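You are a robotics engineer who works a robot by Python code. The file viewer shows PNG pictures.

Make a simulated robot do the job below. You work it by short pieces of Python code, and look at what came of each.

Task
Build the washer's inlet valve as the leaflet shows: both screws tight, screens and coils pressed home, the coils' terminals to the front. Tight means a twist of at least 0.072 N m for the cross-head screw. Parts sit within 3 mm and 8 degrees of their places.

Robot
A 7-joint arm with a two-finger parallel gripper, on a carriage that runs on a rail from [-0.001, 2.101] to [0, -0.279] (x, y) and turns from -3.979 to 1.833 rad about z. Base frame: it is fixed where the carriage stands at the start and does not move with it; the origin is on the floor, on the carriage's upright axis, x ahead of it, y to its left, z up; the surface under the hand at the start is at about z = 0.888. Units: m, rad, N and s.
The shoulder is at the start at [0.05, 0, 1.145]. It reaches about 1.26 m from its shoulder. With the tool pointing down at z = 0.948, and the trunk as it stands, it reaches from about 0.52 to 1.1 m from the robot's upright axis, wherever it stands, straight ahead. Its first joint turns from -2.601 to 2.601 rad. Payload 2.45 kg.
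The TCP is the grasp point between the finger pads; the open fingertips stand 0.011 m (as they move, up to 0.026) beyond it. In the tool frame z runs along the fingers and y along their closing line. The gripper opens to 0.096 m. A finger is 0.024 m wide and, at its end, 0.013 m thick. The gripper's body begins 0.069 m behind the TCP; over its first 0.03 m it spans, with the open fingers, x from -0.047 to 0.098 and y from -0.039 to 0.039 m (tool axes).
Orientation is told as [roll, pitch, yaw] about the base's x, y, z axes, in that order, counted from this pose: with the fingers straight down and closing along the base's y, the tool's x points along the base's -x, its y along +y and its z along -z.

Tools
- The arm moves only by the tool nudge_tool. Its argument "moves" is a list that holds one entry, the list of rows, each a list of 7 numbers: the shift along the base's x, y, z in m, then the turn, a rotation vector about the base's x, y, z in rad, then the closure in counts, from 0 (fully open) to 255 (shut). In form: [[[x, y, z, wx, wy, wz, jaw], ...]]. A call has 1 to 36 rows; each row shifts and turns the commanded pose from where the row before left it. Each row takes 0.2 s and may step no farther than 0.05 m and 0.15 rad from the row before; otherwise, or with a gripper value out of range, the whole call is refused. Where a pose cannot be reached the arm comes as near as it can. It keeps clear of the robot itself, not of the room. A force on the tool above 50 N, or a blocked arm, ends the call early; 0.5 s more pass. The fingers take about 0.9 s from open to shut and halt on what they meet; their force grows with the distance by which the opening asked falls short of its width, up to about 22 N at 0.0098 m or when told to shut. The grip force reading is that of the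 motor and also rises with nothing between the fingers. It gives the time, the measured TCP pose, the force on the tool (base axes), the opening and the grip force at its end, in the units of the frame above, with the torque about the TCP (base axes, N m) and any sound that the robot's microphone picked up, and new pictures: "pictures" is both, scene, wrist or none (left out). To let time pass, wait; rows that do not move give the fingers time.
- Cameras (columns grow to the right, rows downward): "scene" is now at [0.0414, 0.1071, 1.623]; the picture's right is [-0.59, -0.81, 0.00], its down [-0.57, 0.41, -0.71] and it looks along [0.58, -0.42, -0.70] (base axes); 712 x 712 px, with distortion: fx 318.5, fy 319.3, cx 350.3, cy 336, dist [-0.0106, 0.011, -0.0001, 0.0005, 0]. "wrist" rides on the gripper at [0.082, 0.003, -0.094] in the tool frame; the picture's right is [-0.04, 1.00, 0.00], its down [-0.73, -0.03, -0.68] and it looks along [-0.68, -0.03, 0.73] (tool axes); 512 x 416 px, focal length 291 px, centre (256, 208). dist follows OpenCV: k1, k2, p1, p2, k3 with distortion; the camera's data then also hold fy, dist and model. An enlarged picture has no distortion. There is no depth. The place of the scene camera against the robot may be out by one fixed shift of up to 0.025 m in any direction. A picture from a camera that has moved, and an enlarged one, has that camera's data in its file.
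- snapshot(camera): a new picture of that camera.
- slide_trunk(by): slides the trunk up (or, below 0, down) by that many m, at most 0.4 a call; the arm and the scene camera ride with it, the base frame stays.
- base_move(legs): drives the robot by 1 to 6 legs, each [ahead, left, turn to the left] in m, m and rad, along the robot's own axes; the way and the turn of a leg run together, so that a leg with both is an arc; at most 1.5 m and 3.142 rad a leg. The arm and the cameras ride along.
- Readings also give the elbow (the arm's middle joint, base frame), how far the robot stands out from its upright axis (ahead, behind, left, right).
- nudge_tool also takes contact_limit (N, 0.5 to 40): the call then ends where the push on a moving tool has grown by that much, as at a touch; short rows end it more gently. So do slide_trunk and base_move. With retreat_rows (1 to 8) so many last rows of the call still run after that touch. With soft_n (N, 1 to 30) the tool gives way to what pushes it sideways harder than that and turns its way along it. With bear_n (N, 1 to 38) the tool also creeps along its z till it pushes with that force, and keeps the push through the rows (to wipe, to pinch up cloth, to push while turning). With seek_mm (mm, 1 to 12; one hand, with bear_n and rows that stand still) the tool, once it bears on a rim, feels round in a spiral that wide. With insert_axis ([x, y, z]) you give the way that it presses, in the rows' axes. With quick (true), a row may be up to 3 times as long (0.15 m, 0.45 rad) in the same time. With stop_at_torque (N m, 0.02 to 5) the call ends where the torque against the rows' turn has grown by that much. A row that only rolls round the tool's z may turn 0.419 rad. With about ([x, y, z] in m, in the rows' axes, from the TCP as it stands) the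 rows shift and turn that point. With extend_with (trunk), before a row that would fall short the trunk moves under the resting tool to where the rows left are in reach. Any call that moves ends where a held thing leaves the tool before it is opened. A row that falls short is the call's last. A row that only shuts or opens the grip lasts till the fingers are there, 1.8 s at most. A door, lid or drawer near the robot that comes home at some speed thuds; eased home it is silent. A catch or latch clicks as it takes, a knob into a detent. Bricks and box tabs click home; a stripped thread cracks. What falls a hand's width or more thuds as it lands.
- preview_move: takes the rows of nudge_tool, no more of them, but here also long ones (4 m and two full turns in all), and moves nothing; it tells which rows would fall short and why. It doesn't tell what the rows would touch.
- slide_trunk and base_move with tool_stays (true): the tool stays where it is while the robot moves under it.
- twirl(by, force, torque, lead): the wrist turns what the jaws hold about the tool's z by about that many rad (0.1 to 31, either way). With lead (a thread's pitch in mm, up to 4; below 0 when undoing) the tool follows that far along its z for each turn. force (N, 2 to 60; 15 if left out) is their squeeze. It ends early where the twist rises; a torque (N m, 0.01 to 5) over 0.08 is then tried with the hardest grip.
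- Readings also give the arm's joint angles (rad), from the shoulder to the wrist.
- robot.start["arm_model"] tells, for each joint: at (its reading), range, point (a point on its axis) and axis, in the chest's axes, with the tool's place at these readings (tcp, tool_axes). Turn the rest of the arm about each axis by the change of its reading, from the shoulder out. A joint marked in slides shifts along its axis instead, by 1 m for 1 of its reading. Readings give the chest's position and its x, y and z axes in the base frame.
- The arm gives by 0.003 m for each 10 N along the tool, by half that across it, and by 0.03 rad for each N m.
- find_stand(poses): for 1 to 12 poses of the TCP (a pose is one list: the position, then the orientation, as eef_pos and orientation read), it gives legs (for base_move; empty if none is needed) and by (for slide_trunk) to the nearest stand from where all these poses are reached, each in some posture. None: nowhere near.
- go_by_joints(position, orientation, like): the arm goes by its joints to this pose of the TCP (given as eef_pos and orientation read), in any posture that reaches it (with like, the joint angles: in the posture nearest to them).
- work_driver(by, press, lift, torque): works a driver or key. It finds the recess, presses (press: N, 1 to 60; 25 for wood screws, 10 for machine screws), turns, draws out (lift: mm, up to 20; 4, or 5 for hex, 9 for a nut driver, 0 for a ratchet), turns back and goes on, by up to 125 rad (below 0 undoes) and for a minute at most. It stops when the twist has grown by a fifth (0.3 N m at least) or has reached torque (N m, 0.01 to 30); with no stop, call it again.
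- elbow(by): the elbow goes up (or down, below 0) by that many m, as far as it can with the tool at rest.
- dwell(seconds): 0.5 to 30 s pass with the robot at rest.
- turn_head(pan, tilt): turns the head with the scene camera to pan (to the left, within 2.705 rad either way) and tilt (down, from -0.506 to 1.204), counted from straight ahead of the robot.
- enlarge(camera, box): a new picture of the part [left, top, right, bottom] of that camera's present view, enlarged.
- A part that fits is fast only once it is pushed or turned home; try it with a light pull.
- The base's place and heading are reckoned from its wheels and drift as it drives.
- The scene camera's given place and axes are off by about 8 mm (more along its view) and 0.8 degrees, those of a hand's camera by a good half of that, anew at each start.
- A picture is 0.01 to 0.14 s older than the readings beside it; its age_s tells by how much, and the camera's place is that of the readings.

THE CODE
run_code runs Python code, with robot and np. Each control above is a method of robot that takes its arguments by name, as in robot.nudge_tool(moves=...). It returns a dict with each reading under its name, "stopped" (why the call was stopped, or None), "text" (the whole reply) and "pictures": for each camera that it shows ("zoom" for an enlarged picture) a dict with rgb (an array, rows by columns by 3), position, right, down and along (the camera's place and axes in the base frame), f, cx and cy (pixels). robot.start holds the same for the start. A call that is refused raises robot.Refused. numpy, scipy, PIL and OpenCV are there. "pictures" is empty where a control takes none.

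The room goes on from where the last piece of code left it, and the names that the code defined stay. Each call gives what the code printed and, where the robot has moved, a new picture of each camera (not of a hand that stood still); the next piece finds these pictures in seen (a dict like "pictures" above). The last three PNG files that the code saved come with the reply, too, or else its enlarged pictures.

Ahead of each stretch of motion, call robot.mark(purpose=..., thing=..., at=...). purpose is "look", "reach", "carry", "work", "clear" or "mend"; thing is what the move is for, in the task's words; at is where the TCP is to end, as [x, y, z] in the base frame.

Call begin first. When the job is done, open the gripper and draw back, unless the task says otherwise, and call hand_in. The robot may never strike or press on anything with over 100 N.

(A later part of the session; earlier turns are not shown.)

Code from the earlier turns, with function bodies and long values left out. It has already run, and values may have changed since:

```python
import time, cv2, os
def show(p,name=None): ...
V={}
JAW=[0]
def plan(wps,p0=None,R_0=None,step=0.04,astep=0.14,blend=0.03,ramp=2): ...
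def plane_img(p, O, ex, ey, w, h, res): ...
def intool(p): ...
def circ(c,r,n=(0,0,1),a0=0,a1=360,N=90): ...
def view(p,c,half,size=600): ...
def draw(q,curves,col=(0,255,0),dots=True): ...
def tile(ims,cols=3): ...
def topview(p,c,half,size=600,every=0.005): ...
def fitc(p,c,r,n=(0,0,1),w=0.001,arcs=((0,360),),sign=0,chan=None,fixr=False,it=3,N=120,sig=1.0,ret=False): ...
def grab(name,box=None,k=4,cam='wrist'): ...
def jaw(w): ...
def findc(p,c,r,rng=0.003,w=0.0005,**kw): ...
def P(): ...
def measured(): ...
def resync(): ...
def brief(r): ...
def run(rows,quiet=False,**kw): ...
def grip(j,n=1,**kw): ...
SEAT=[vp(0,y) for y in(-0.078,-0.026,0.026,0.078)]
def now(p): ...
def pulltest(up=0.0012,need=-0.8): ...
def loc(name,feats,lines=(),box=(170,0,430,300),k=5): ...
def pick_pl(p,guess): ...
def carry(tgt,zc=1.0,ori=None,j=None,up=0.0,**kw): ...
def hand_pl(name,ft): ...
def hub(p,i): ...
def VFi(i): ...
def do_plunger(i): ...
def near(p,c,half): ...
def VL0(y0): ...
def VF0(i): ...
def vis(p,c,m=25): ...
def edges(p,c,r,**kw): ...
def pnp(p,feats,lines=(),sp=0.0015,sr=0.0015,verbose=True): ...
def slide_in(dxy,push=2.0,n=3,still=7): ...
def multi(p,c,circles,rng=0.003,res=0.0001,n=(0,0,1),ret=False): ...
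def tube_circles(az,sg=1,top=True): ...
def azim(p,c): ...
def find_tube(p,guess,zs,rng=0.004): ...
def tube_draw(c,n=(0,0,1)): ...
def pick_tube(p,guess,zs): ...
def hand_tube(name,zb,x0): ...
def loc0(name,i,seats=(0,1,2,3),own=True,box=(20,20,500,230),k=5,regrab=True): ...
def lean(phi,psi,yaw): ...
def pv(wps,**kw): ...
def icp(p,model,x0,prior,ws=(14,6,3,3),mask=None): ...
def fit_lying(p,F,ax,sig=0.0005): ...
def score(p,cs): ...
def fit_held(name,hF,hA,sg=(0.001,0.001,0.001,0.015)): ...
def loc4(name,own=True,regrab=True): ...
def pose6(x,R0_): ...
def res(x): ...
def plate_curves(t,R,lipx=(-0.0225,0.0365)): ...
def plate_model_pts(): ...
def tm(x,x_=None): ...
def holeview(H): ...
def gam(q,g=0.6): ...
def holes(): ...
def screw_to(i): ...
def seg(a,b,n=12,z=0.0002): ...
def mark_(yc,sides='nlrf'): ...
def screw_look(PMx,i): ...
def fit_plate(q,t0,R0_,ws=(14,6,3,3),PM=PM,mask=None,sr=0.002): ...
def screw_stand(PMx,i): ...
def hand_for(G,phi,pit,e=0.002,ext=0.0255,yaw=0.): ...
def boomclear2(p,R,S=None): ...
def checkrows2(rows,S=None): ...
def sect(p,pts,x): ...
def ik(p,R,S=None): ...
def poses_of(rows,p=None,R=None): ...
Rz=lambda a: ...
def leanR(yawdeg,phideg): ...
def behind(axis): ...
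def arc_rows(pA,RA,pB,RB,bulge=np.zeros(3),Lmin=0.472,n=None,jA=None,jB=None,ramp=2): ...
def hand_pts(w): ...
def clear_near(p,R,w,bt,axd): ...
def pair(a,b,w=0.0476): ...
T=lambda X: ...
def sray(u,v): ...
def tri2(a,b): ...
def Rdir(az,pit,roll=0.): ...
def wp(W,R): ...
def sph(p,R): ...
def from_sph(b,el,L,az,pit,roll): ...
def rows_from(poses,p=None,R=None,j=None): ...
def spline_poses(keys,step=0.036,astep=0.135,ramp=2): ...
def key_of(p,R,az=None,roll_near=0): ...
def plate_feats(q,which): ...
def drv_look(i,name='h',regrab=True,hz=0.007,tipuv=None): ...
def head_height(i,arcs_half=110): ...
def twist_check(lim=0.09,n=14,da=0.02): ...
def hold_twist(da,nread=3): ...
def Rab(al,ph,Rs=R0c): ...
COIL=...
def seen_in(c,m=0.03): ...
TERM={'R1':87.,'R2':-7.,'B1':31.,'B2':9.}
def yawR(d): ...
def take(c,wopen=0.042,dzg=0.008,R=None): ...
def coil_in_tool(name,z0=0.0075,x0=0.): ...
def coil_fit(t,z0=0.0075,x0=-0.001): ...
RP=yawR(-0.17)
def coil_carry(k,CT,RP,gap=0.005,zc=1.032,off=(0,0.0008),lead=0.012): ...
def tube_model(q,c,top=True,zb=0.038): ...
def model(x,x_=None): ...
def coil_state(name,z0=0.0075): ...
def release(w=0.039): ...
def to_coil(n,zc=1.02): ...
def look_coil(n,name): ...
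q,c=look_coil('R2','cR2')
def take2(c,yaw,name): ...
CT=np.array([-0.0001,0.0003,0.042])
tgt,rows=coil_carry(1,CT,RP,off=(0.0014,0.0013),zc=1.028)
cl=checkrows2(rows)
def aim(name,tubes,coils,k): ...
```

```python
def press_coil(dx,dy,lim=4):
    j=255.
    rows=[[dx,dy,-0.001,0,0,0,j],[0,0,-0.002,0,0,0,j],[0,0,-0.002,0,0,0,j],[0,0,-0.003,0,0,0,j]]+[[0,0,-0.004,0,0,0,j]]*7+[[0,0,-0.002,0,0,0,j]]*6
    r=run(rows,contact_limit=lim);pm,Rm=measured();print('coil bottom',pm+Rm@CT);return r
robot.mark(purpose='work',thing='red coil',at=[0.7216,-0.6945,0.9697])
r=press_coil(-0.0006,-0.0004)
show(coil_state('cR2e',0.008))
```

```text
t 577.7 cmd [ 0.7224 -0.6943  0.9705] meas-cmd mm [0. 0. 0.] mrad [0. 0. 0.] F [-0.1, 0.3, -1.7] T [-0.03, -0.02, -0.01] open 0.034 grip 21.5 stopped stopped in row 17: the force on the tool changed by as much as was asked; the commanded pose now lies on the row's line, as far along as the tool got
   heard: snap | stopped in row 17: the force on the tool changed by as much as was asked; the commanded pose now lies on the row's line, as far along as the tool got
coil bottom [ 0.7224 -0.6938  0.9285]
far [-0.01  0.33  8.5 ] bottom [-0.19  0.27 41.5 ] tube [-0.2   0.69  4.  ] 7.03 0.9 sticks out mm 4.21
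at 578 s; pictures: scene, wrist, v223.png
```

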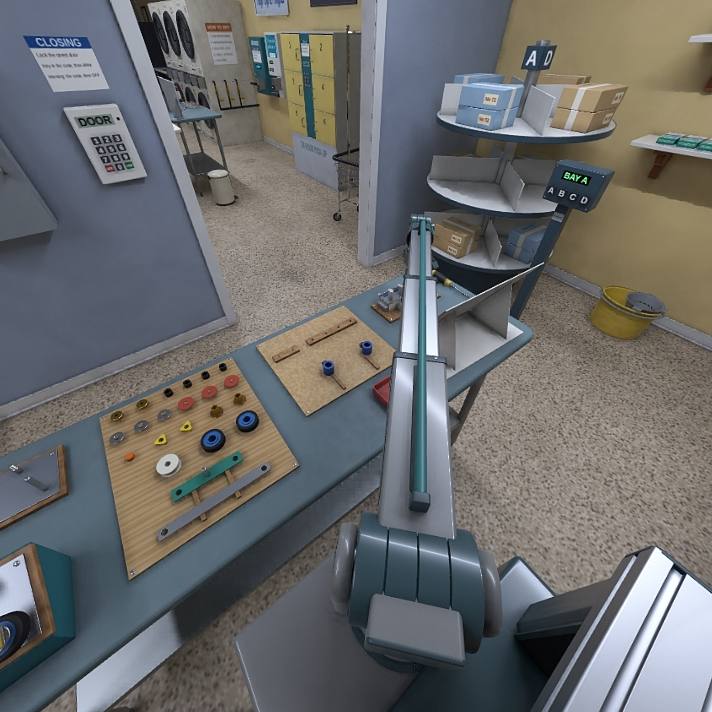

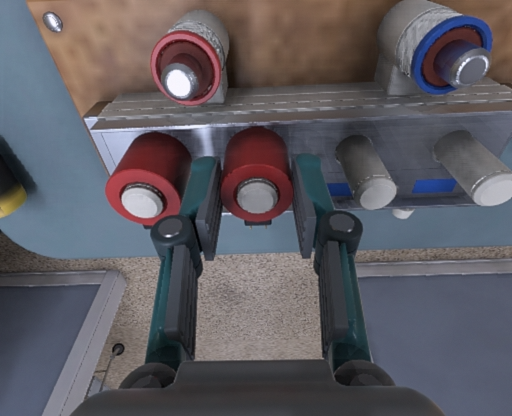

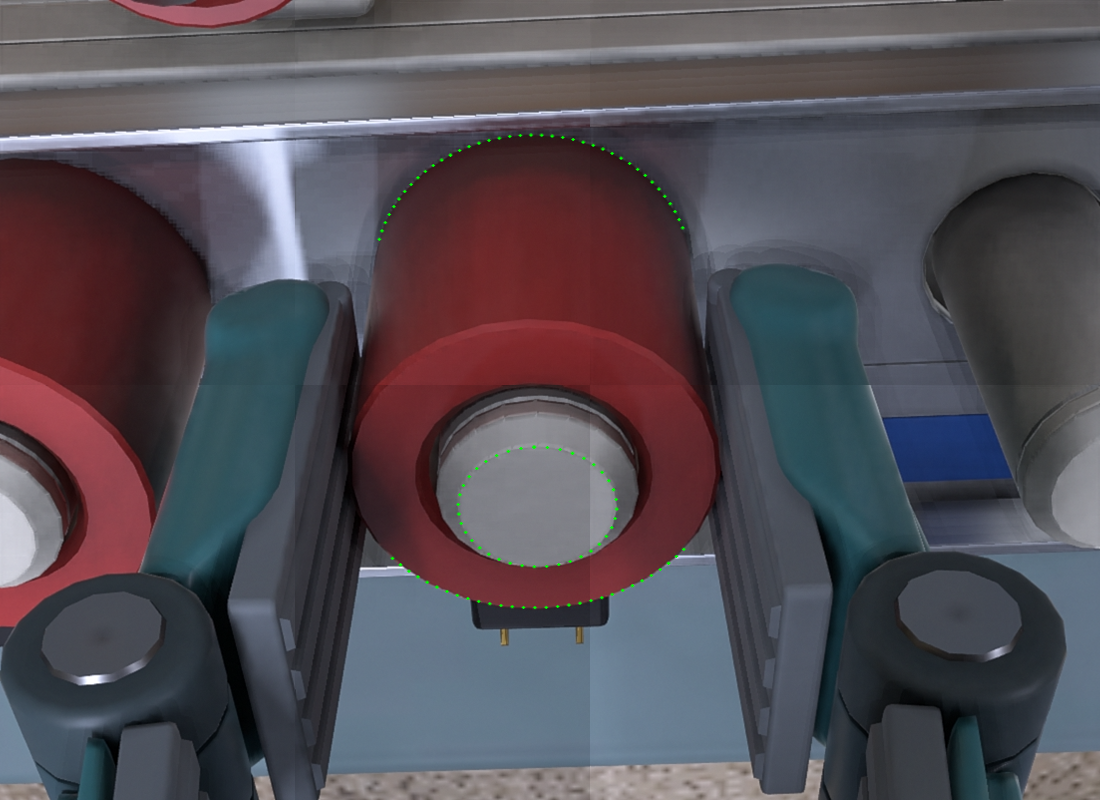

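```python
ok=pulltest(0.0007,need=-1.5);assert ok
robot.mark(purpose='clear',thing='red coil',at=[float(P()[0]),float(P()[1]),1.02])
r=release(0.038);brief(r)
rows=to_coil('B1');cl=checkrows2(rows);print(cl,len(rows));assert cl[0]>0.005
for p,R in poses_of(rows): print(p.round(4),(p+R@[0.098,-0.03,-0.085]).round(3))
```

```text
t 578.7 cmd [ 0.7224 -0.6943  0.9712] meas-cmd mm [-0.   0.  -0.7] mrad [0.  0.1 0. ] F [0.8, 0.6, -2.6] T [-0.07, -0.02, 0.0] open 0.034 grip 21.4 stopped None
   mean force: [0.84, 0.66, -1.98]
pull -1.98 rise -4.3441457270310124e-06
t 579.8 cmd [ 0.7224 -0.6943  0.9712] meas-cmd mm [-0.  -0.1  0.6] mrad [-0.7 -0.4 -1.3] F [0.0, 0.2, 0.8] T [-0.01, 0.0, 0.0] open 0.0383 grip 0.1 stopped None
   mean force: [0.28, 0.47, -0.7] | heard: pop
(np.float64(0.0403), np.float64(0.9672), np.float64(0.6546)) 14
[ 0.7224 -0.6943  0.9835] [ 0.624 -0.724  1.069]
[ 0.7219 -0.6932  1.007 ] [ 0.624 -0.723  1.092]
[ 0.7127 -0.6708  1.0196] [ 0.616 -0.704  1.105]
[ 0.6985 -0.6366  1.0191] [ 0.604 -0.676  1.104]
[ 0.6843 -0.6023  1.0186] [ 0.592 -0.647  1.104]
[ 0.6701 -0.5681  1.018 ] [ 0.58  -0.618  1.103]
[ 0.6559 -0.5338  1.0175] [ 0.569 -0.589  1.102]
[ 0.6417 -0.4995  1.017 ] [ 0.558 -0.559  1.102]
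[ 0.6275 -0.4653  1.0164] [ 0.548 -0.53   1.101]
[ 0.6133 -0.431   1.0159] [ 0.537 -0.5    1.101]
[ 0.5991 -0.3967  1.0154] [ 0.527 -0.47   1.1  ]
[ 0.5894 -0.3731  1.0035] [ 0.521 -0.449  1.088]
[ 0.5888 -0.3718  0.9802] [ 0.52  -0.448  1.065]
[ 0.5888 -0.3718  0.9678] [ 0.52  -0.448  1.053]
at 580 s; pictures: scene, wrist
```

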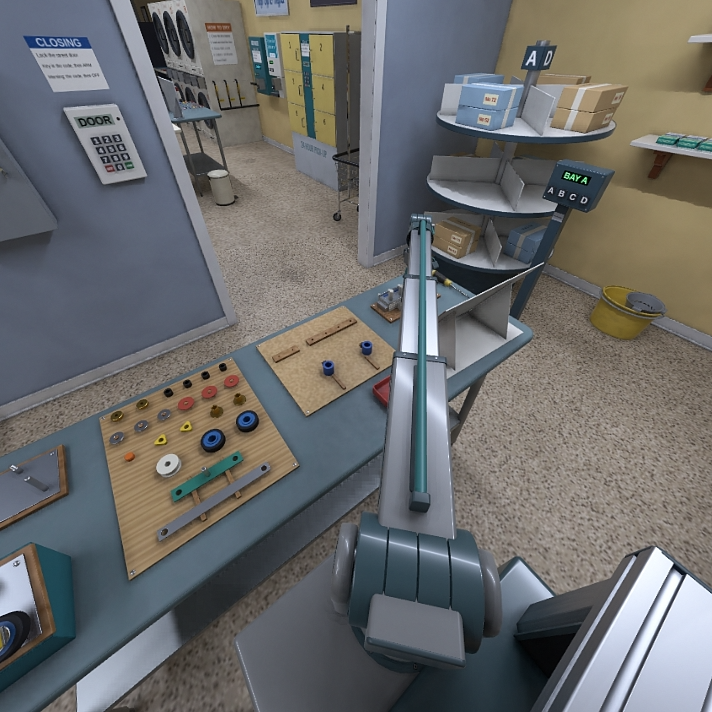

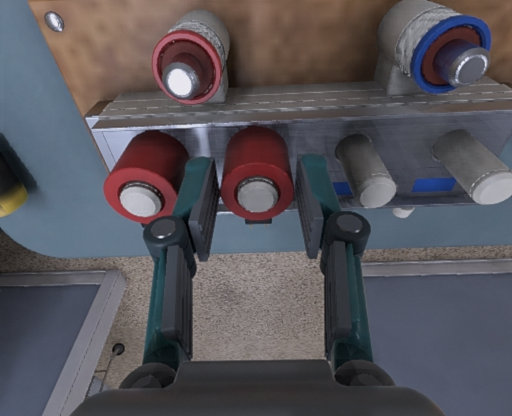

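```python
print(r['text'])
a=coil_state('cR2f',0.0093)
q=now(grab('cR2g',[90,110,330,240],6));show(q);show(a)
```

```text
time_s: 579.8
eef_pos: [0.7225, -0.6942, 0.9713]
orientation: [0.003, 0.001, -0.007]
force: [0.0, 0.2, 0.8]
mean force: [0.28, 0.47, -0.7]
wrist_torque: [-0.01, 0.0, 0.0]
opening: 0.0383
finger_force: 0.1
joint angles: [0.803, 1.555, 0.253, 0.253, 0.0, -1.559, -0.796]
elbow: [0.6514, -0.6243, 1.1891]
joints allow a turn about the tool's z of: [3.665, -2.094]
trunk travel left (down, up): [-0.708, 0.002]
robot x, y, heading: [-0.0004, 0.0008, 0.001]
stands out: [0.774, 0.218, 2.311, 0.748]
chest position: [0.0008, 0.0016, 1.2024]
chest axes: [[1.0, 0.0, 0.0], [0.0, 1.0, 0.0], [0.0, 0.0, 1.0]]
head pan, tilt: [-0.628, 0.778]
heard: pop
far [-0.34  0.51  9.8 ] bottom [-0.34  0.48 42.8 ] tube [-0.71  0.84  5.3 ] 7.08 0.88 sticks out mm 4.42
at 580 s; pictures: v224.png, v225.png
```

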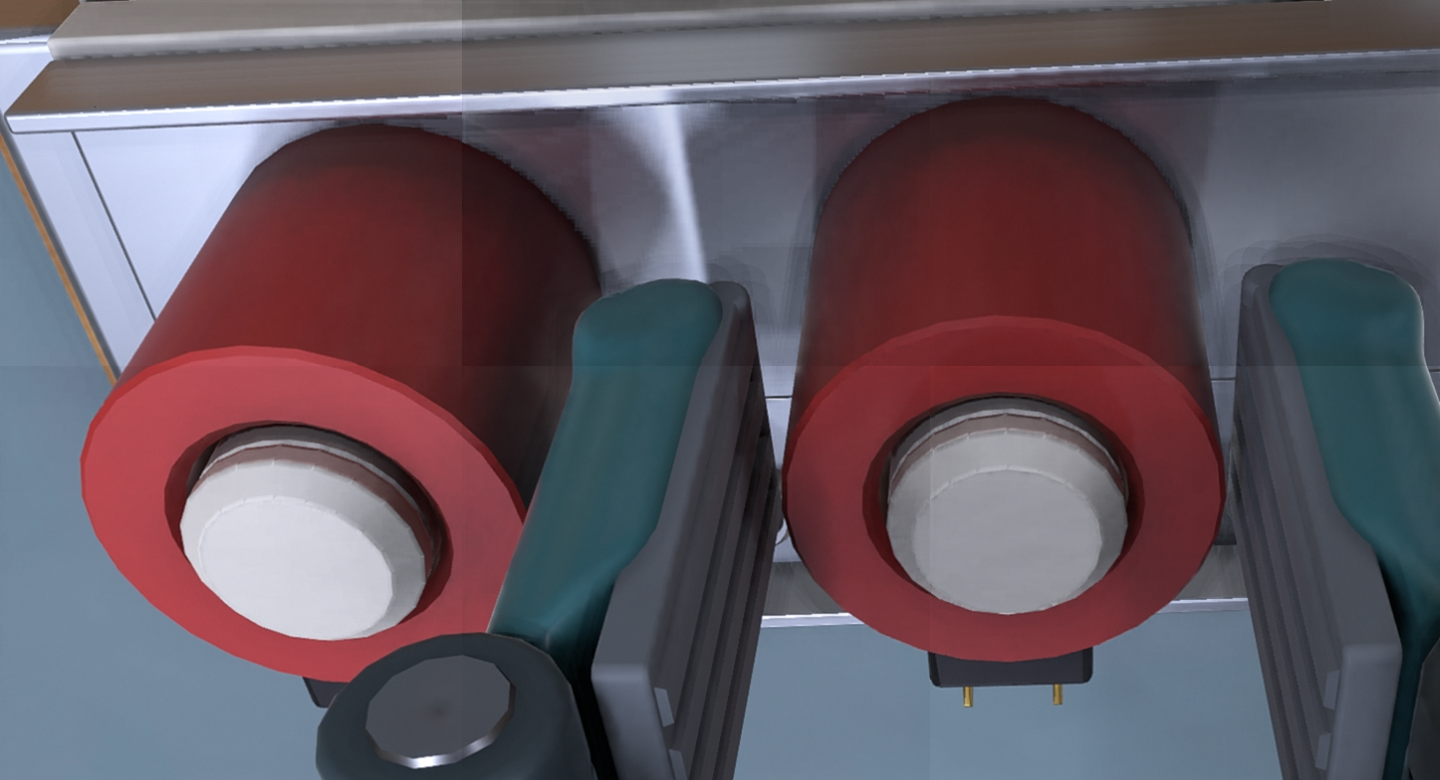

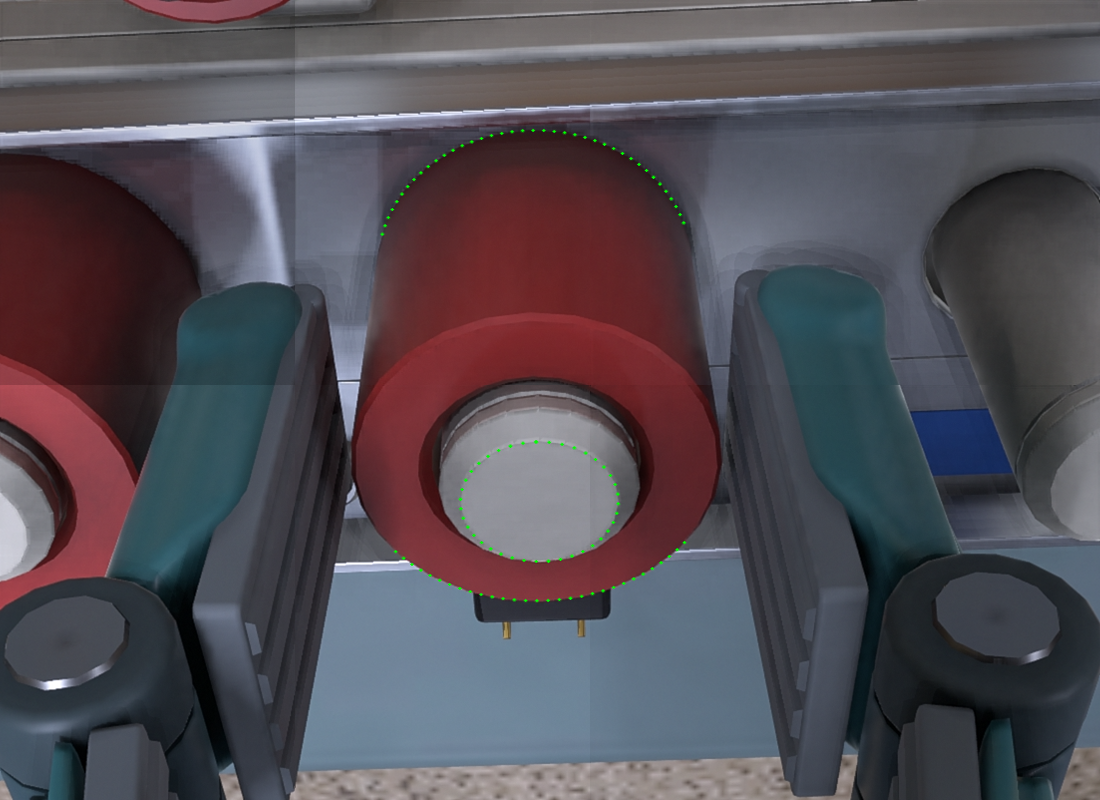

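```python
import linecache
def shift(a,b,box):
    l,t_,r_,b_=box;A=cv2.cvtColor(a,cv2.COLOR_RGB2GRAY).astype(np.float32);B=cv2.cvtColor(b,cv2.COLOR_RGB2GRAY).astype(np.float32)
    T=A[t_:b_,l:r_];m=16;S_=B[t_-m:b_+m,max(l-m,0):r_+m];R_=cv2.matchTemplate(S_,T,cv2.TM_CCOEFF_NORMED);i,j=np.unravel_index(R_.argmax(),R_.shape)
    f=lambda y0,y1,y2:0.5*(y0-y2)/(y0-2*y1+y2)
    return round(j+f(*R_[i,j-1:j+2])-(l-max(l-m,0)),2),round(i+f(*R_[i-1:i+2,j])-m,2),round(float(R_.max()),3)
A,B=V['cR2e']['rgb'],V['cR2f']['rgb']
for nm,bx in dict(tube1=(460,400,620,470),coil1top=(400,305,670,375),coil1far=(460,585,620,650),coil1bot=(430,122,640,190),tube0=(17,470,52,590),coil0top=(17,350,110,410),coil0bot=(30,150,170,230),tube2base=(935,165,1080,240),tube2top=(1020,420,1080,540)).items():
    try: print(nm,shift(A,B,bx))
    except Exception as e: print(nm,e)
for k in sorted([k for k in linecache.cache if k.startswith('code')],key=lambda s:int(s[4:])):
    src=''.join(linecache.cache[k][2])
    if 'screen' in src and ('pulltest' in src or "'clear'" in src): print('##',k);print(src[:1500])
```

```text
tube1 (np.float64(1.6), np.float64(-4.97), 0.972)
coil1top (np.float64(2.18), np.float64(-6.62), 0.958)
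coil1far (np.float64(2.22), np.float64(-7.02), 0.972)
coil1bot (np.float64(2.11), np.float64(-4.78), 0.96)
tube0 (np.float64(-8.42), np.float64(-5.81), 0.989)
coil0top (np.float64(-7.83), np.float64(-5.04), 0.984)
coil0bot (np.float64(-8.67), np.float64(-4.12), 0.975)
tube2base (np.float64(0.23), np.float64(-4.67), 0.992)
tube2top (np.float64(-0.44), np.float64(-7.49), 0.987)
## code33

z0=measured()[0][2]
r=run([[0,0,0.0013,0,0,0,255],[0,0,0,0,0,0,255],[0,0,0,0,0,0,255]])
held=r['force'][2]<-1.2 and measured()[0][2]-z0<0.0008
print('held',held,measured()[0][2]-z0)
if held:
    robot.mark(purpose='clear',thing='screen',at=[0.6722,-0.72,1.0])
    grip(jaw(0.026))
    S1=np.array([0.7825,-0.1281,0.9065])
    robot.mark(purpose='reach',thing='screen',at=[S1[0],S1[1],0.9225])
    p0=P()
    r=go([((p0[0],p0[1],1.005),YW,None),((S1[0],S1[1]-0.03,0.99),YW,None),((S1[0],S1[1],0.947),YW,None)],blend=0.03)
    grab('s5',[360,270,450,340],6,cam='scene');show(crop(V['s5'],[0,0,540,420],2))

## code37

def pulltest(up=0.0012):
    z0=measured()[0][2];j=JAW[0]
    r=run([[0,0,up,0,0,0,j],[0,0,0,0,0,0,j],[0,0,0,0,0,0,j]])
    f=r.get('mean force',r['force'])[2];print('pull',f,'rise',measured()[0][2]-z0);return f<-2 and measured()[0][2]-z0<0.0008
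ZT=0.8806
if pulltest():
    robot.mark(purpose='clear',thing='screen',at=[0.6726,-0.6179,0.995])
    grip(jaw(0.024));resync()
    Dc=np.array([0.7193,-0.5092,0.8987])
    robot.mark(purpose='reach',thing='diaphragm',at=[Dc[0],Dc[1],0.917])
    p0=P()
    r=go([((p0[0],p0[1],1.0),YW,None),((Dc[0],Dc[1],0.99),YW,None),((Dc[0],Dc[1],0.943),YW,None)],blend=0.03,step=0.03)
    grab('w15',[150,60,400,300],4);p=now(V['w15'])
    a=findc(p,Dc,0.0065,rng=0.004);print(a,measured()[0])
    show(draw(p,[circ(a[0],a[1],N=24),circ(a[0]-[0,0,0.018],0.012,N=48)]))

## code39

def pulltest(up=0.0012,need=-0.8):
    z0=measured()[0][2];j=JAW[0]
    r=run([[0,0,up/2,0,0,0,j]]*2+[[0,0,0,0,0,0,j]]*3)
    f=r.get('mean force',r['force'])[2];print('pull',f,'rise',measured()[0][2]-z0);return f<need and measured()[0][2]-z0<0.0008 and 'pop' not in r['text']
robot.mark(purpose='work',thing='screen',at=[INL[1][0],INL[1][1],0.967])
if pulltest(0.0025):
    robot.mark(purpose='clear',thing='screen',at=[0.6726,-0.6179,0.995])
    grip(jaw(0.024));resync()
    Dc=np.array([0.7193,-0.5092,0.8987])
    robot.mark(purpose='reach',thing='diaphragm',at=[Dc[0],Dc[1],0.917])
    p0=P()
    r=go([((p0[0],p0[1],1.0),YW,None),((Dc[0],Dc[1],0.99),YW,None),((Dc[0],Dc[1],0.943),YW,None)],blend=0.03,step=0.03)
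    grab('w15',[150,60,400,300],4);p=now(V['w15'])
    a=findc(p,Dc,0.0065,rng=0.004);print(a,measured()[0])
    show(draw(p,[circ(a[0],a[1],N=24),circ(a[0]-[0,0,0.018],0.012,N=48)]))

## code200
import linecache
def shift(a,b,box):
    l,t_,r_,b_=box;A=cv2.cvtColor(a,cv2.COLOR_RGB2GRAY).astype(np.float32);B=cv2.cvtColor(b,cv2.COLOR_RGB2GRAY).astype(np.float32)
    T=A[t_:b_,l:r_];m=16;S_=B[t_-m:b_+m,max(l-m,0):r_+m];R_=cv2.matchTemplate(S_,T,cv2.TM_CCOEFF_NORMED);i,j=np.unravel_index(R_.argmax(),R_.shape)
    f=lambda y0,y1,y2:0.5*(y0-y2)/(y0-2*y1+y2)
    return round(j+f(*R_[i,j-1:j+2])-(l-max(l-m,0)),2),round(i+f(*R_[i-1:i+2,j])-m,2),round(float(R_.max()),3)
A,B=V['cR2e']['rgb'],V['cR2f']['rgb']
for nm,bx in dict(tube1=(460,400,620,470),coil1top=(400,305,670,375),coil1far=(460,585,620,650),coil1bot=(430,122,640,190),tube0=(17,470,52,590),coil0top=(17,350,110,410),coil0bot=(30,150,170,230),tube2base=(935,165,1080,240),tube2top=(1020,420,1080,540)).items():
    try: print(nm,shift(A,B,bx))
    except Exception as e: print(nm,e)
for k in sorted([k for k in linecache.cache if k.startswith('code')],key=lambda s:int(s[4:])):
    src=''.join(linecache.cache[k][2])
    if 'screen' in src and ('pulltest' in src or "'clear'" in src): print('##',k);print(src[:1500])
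at 580 s; pictures: none, as the robot has not moved
```

```python
t=intool(V['cR2g'])
for nm,c0,r0,kw in [('tube0',[0,-0.053,0.0048],0.0071,{}),('coil0 inner',[0,-0.053,0.009],0.01075,dict(arcs=((0,100),(260,360)))),('tube1',[0,0.0005,0.0048],0.0071,{}),('coil1 inner',[0,0.0005,0.009],0.01075,dict(arcs=((0,100),(260,360))))]:
    c,r_,qq=findc(t,np.array(c0),r0,rng=0.003,w=0.0005,**kw);print(nm,(c*1e3).round(2),round(r_*1e3,2),round(qq,2))
# finger profile from stored scene pictures where the hand is seen from the side
print([ (k,V[k]['tcp'][0].round(3),np.degrees(V[k]['tcp'][1]).round(0),V[k]['rgb'].shape) for k in V if k[0]=='s' and 'tcp' in V[k]])
ims=[]
for xx in (0.012,0.008,0.004):
    im2,_=plane_img(t,np.array([xx,-0.050,0.035]),[0,1,0],[0,0,-1],600,700,0.0001)
    for k in range(0,700,50): cv2.line(im2,(0,k),(900,k),(0,255,0),1);cv2.line(im2,(k,0),(k,700),(0,255,0),1)
    ims.append(im2)
show(tile(ims,3))
```

```text
tube0 [ -0.71 -52.9    4.8 ] 7.1 0.89
coil0 inner [ -0.47 -52.93   9.  ] 10.77 0.99
tube1 [-0.3   0.84  4.8 ] 7.04 0.88
coil1 inner [-0.15  0.6   9.  ] 10.74 1.0
[('s1', array([ 0.619, -0.56 ,  1.26 ]), array([ -0.,   0., -86.]), (1140, 2040, 3)), ('s2', array([ 0.611, -0.7  ,  1.34 ]), array([   0.,    0., -169.]), (600, 720, 3)), ('s4', array([ 0.787, -0.167,  0.956]), array([  0.,  -0., -90.]), (600, 840, 3)), ('s5', array([ 0.782, -0.128,  0.947]), array([  0.,   0., -90.]), (420, 540, 3)), ('s6', array([ 0.736, -0.414,  0.958]), array([  0.,   0., -90.]), (420, 540, 3)), ('s7', array([ 0.524, -0.188,  0.965]), array([-0.,  3., 89.]), (420, 540, 3)), ('s8', array([ 0.746, -0.615,  0.971]), array([ 0.,  0., 90.]), (540, 600, 3)), ('s9', array([ 0.746, -0.615,  0.971]), array([ 0.,  0., 90.]), (640, 600, 3)), ('s10', array([ 0.315, -0.249,  0.897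]), array([   3.,   87., -144.]), (600, 840, 3)), ('s11', array([ 0.749, -0.866,  0.933]), array([-31.,  -1.,  -1.]), (1140, 1260, 3)), ('s12', array([ 0.26 , -0.285,  0.903]), array([  -0.,   87., -147.]), (720, 1080, 3)), ('s13', array([ 0.314, -0.249,  0.904]), array([  -0.,   87., -147.]), (750, 1200, 3)), ('s14', array([ 0.26 , -0.285,  0.903]), array([  -0.,   87., -147.]), (450, 540, 3))]
at 580 s; pictures: v226.png
```

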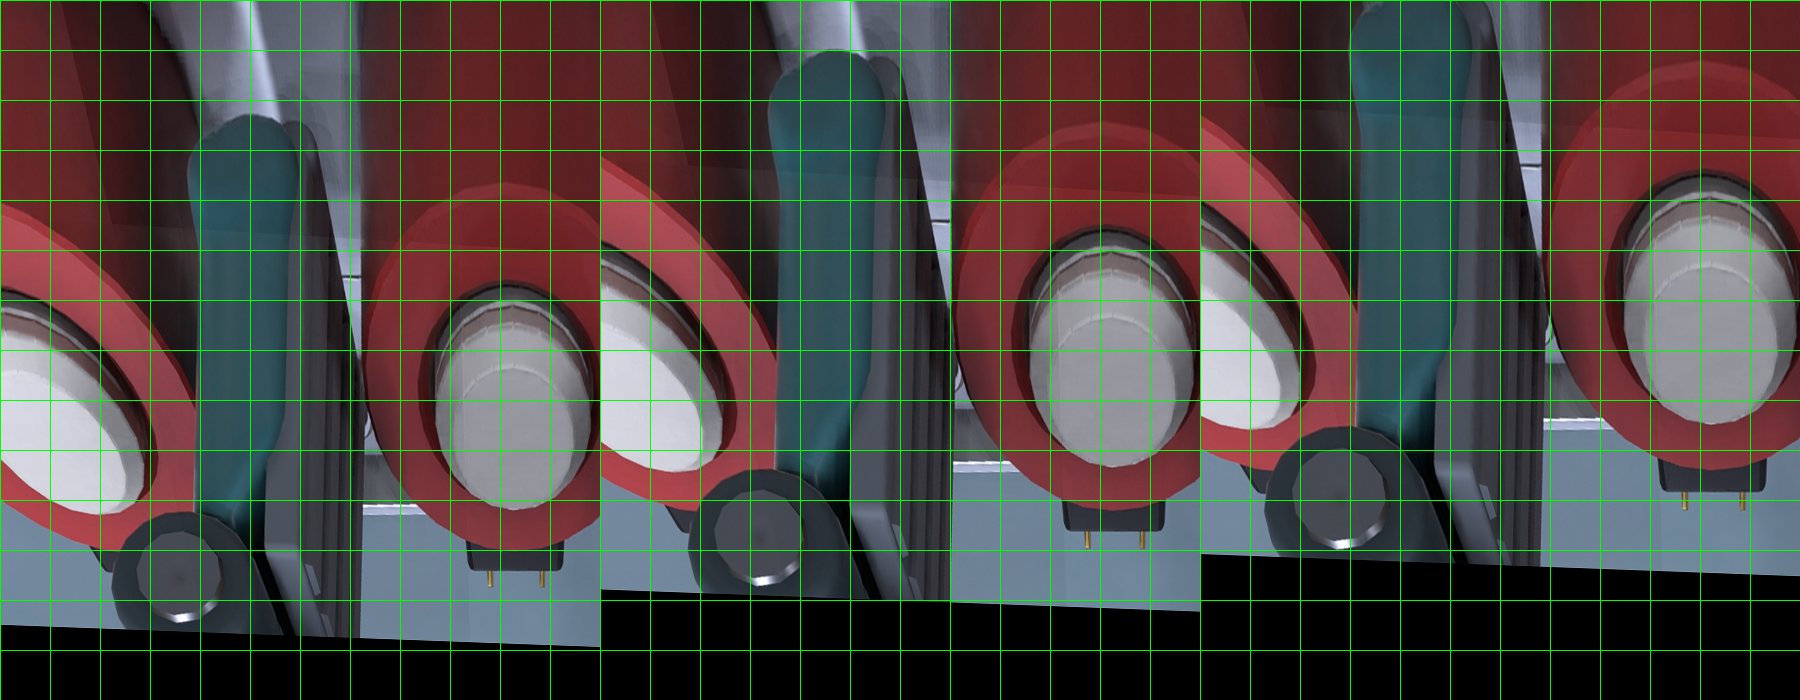

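```python
robot.mark(purpose='mend',thing='red coil',at=[0.7224,-0.694,0.9812])
resync()
r=run([[0,0.0002,0.004,0,0,0,JAW[0]],[0,0,0.0055,0,0,0,JAW[0]]])
def coil_pos(name,z0,ys=(0.0005,),box=[90,90,420,230],k=5):
    t=intool(grab(name,box,k));out=[];cv_=[]
    for y in ys:
        ci,ri,qi=findc(t,np.array([0,y,z0]),0.01075,rng=0.003,w=0.0005,arcs=((0,100),(260,360)),fixr=True)
        c,r_,qq=findc(t,ci-[0,0,0.0042],0.0071,rng=0.002,w=0.0005)
        print('coil',(ci*1e3).round(2),round(qi,2),'tube',(c*1e3).round(2),round(r_*1e3,2),round(qq,2));out.append(ci);cv_+=[circ(ci,ri,a0=-100,a1=100,N=30),circ(c,r_,N=30)]
    show(draw(t,cv_));return out
cc=coil_pos('cR2h',0.0185,(0.0005,-0.053))
```

```text
t 580.7 cmd [ 0.7223 -0.6942  0.9813] meas-cmd mm [-0.5 -0.2 -0.5] mrad [0.4 1.1 0.9] F [0.8, -0.5, -0.4] T [0.01, 0.0, 0.01] open 0.0383 grip 0.1 stopped None
coil [-0.13  0.47 18.5 ] 1.0 tube [-0.21  0.71 14.3 ] 7.05 0.78
coil [ -0.38 -53.07  18.5 ] 1.0 tube [ -0.61 -53.04  14.3 ] 7.12 0.94
at 581 s; pictures: scene, wrist, v227.png
```

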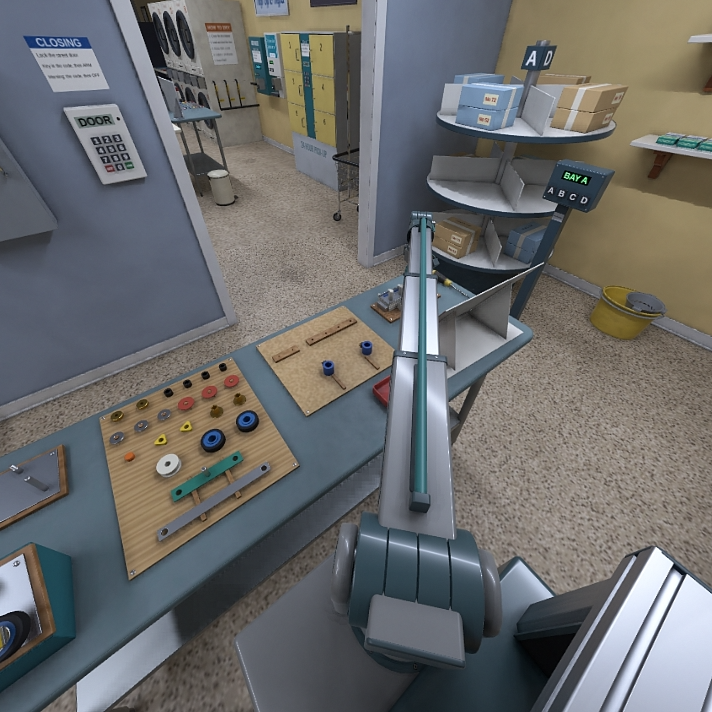

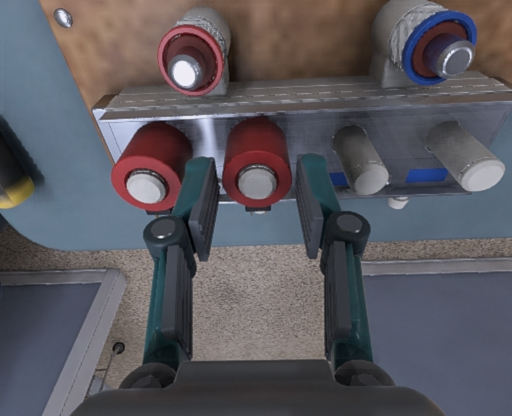

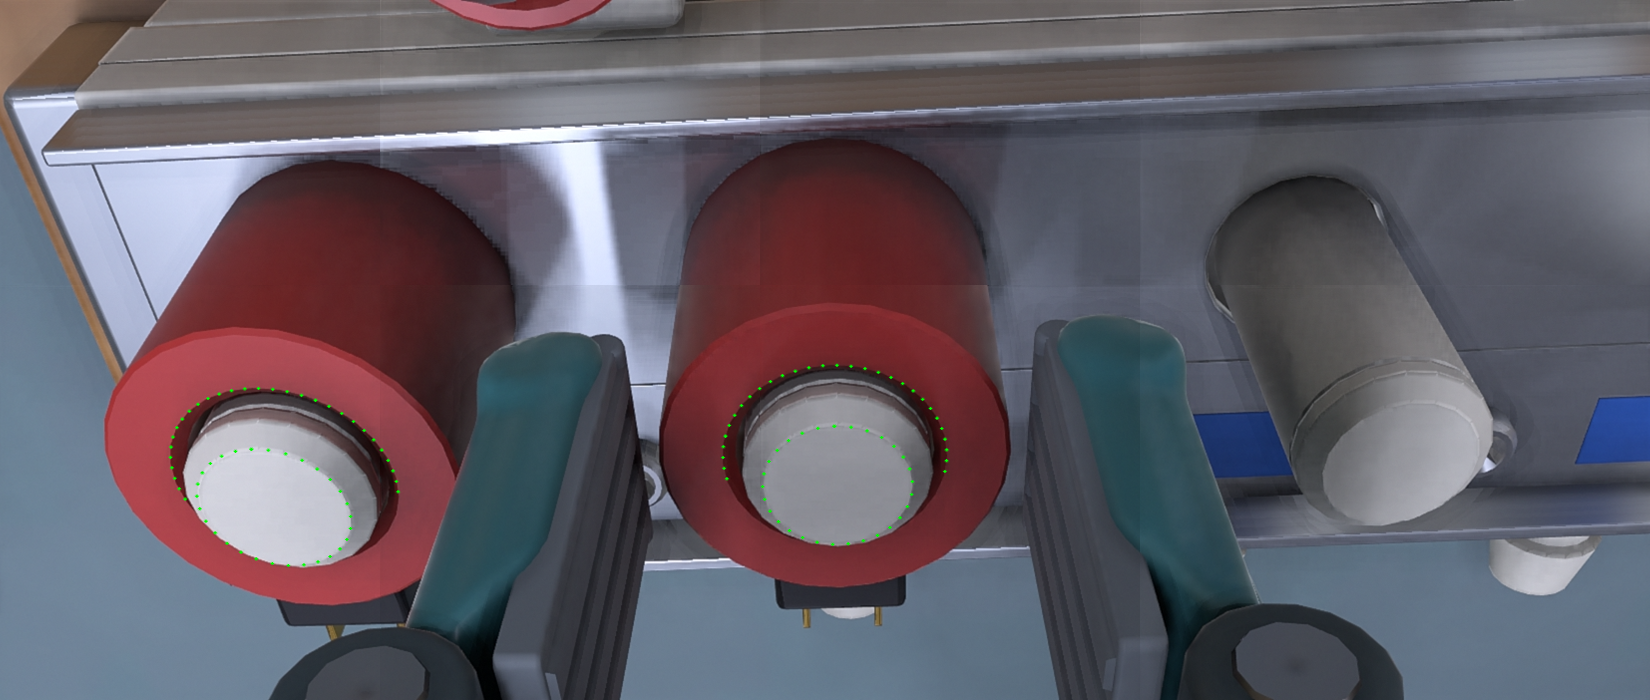

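```python
r=grip(jaw(0.029))
print(pulltest(0.0009,need=-1.5))
cc=coil_pos('cR2i',0.0185,(0.0005,-0.053))
```

```text
t 581.5 cmd [ 0.7223 -0.6942  0.9813] meas-cmd mm [-0.5 -0.1 -0.3] mrad [0.5 1.1 0.9] F [0.2, 0.7, -0.2] T [0.02, 0.01, 0.0] open 0.0339 grip 9.4 stopped None
   mean force: [0.14, 0.1, 0.13]
t 582.6 cmd [ 0.7223 -0.6942  0.9822] meas-cmd mm [-0.5 -0.2 -1.3] mrad [0.6 1.3 0.9] F [0.3, 0.3, -2.5] T [0.01, 0.03, 0.01] open 0.0339 grip 9.1 stopped None
   mean force: [-0.35, 0.51, -1.82]
pull -1.82 rise -1.1666228798445921e-05
True
coil [ 0.02  0.34 18.5 ] 1.0 tube [ 0.06  0.55 14.3 ] 7.09 0.74
coil [ -0.24 -53.1   18.5 ] 1.0 tube [ -0.44 -53.07  14.3 ] 7.11 0.94
at 583 s; pictures: scene, wrist, v228.png
```

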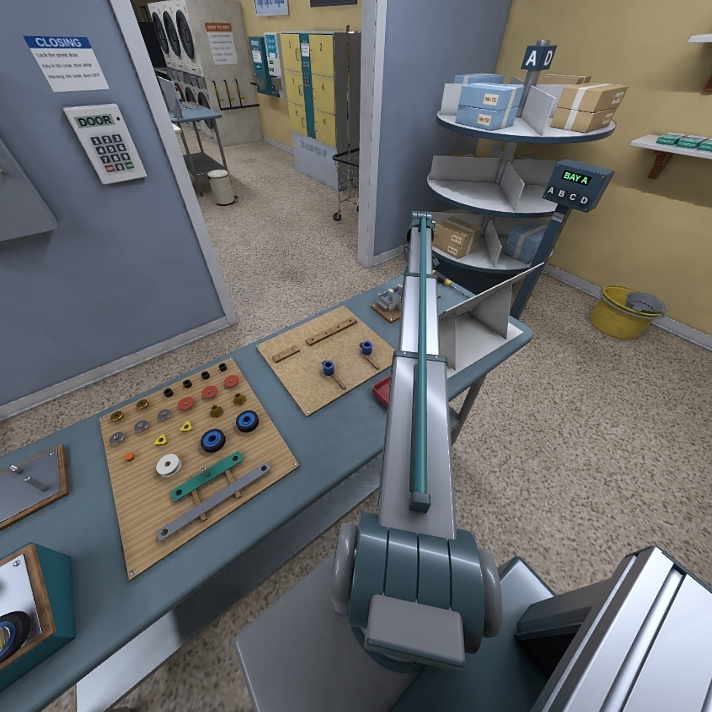

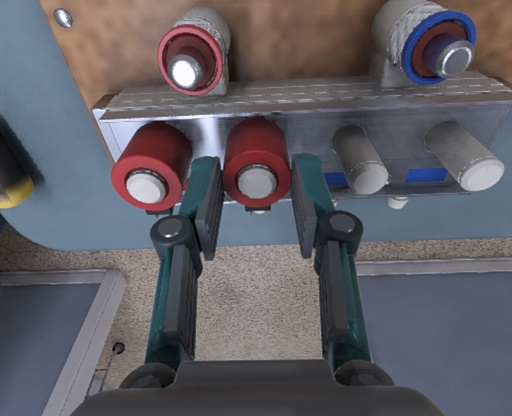

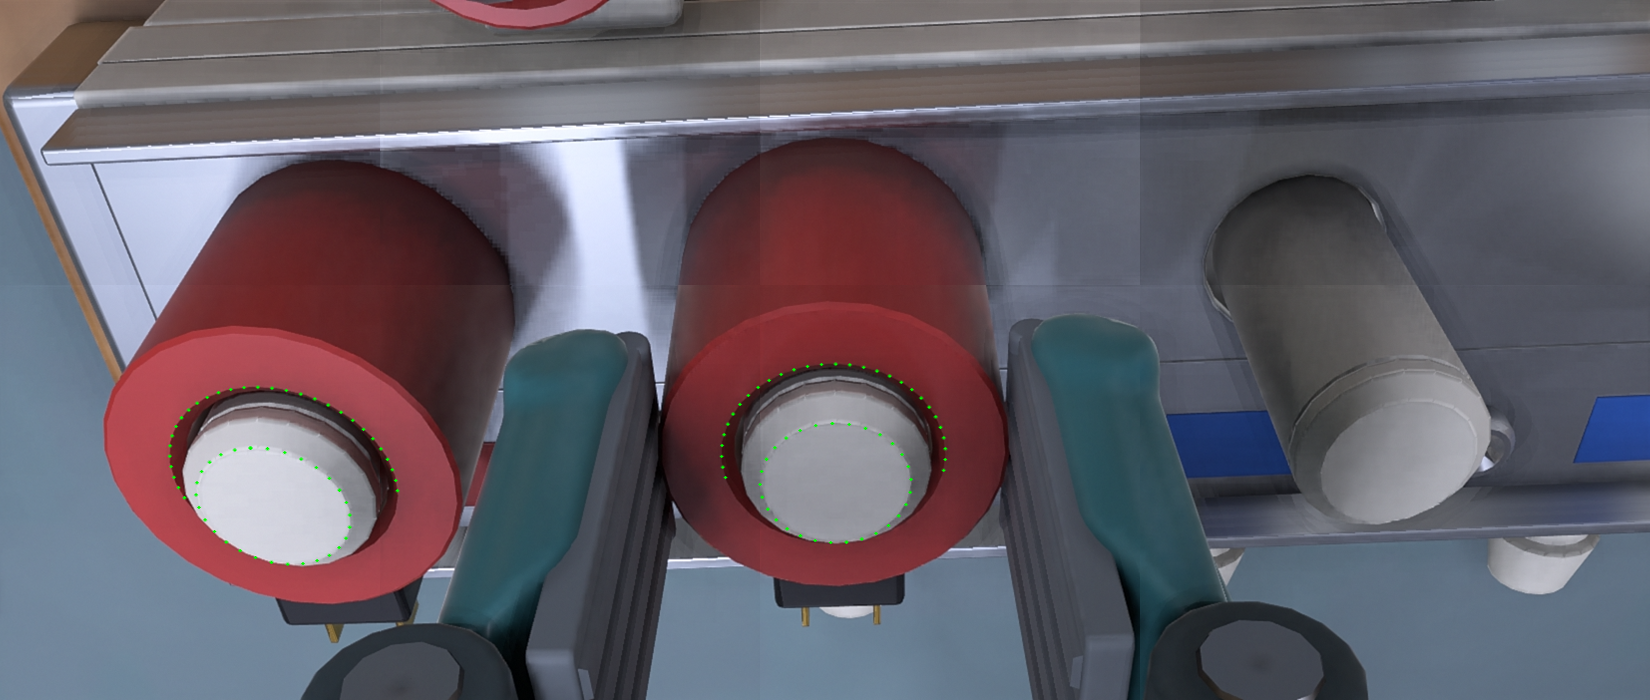

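```python
print(pulltest(0.0005,need=-2.4))
```

```text
t 583.7 cmd [ 0.7223 -0.6942  0.9827] meas-cmd mm [-0.5 -0.2 -1.8] mrad [0.6 1.3 0.9] F [0.4, -0.3, -2.3] T [0.02, 0.03, -0.04] open 0.0339 grip 9.2 stopped None
   mean force: [-0.3, 0.63, -2.61]
pull -2.61 rise -5.776486676656312e-06
True
at 584 s; pictures: scene, wrist
```

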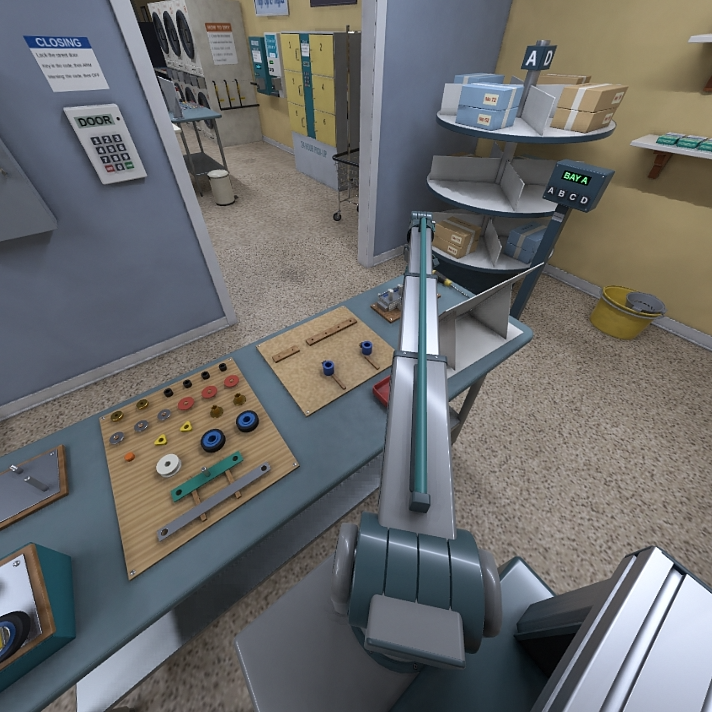

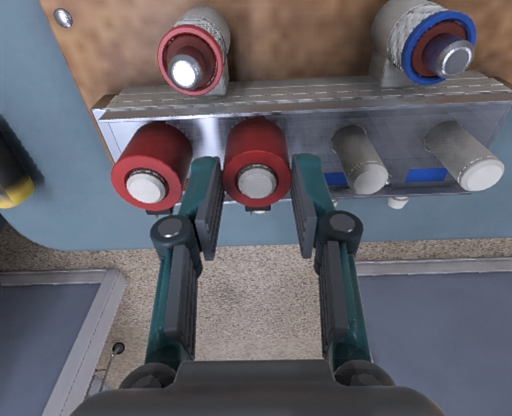

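```python
def let_go(back=0.001,side=0.0005,w=0.0375):
    r=run([[0,0,-back,0,0,0,JAW[0]],[0,side*0.0,0,0,0,0,jaw(w)]]);return r
r=let_go(0.0011)
assert 'pop' not in r['text']
cc=coil_pos('cR2j',0.0188,(0.0005,-0.053))
```

```text
t 584.5 cmd [ 0.7223 -0.6942  0.9816] meas-cmd mm [-0.4 -0.3 -0.5] mrad [0.5 1.3 0.9] F [-1.0, 0.6, -0.5] T [-0.02, -0.01, 0.01] open 0.0375 grip 0.1 stopped None
coil [ 0.08  0.47 18.8 ] 1.0 tube [-0.06  0.69 14.6 ] 7.1 0.73
coil [ -0.18 -53.03  18.8 ] 1.0 tube [ -0.4 -53.   14.6] 7.12 0.91
at 585 s; pictures: scene, wrist, v229.png
```

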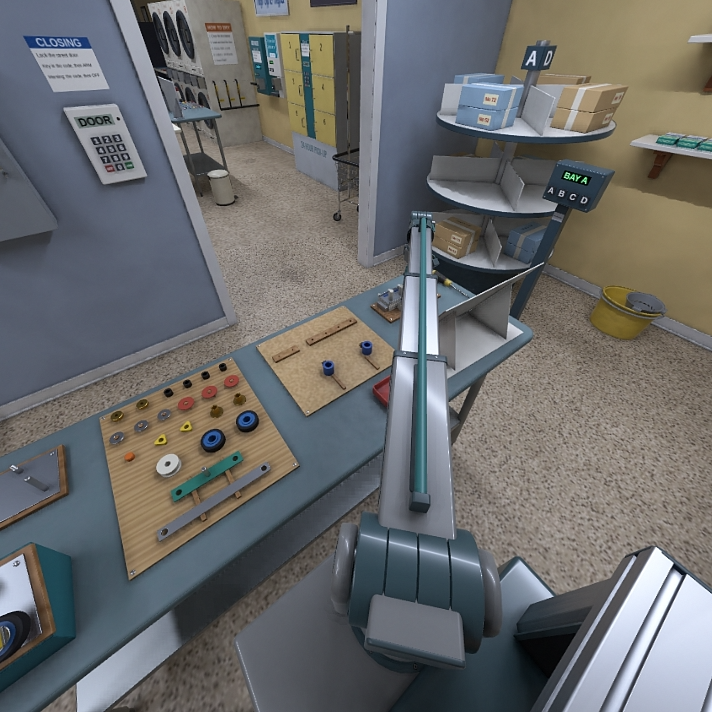

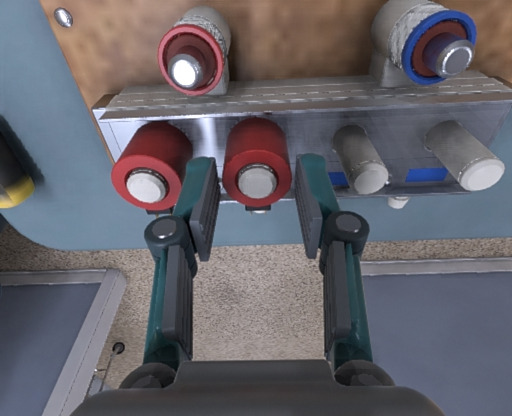

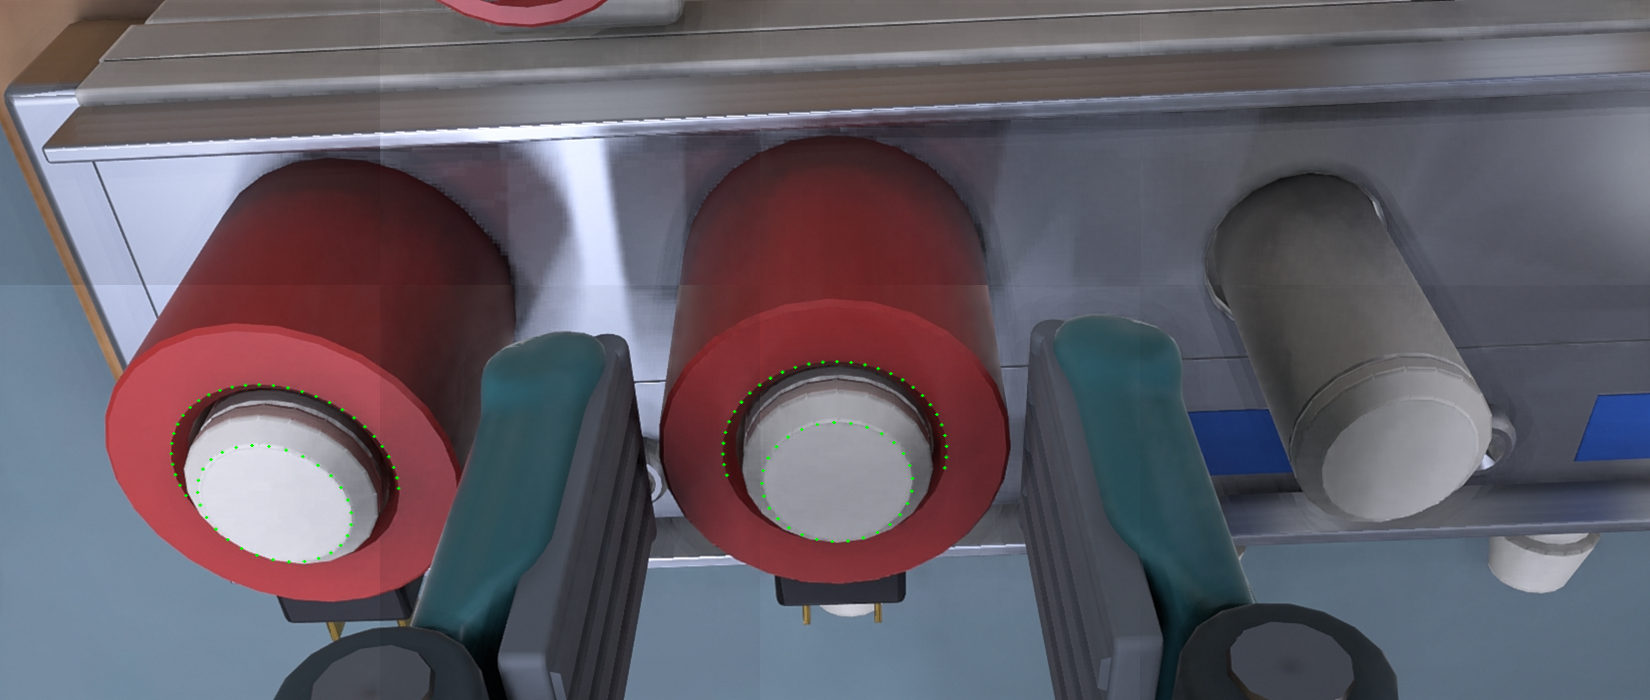

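```python
p0=P();robot.mark(purpose='mend',thing='red coil',at=[float(p0[0]),float(p0[1]-0.0534),float(p0[2])])
rows=plan([(p0+[0,0,0.021],None,None),(p0+[0,-0.0534,0.021],None,None),(p0+[0,-0.0534,0.010],None,None)],step=0.022,blend=0.006,ramp=1)
for p,R in poses_of(rows): print(((p-p0)*1e3).round(1),end=' ')
r=run(rows)
pm,Rm=measured();z0=0.0188+pm[2]-0.9811;print(z0)
cc=coil_pos('cR1f',z0,(0.0004,0.054),box=[190,70,420,210])
```

```text
[ 0.   0.  10.7] [  0. -11.  21.] [  0.  -32.4  21. ] [  0.  -52.3  19.6] [  0.  -53.4  10. ] t 586.1 cmd [ 0.7223 -0.7476  0.9916] meas-cmd mm [-1.1  0.4 -0.8] mrad [0.8 0.8 1.3] F [-0.3, 1.5, 0.3] T [0.01, -0.03, 0.04] open 0.0375 grip 0.0 stopped None
0.028527807102727176
coil [-0.3   0.37 28.53] 1.0 tube [-0.67  0.68 24.33] 7.2 0.71
coil [-1.43 53.28 28.53] 0.59 tube [ 0.04 54.2  24.33] 7.03 0.83
at 586 s; pictures: scene, wrist, v230.png
```

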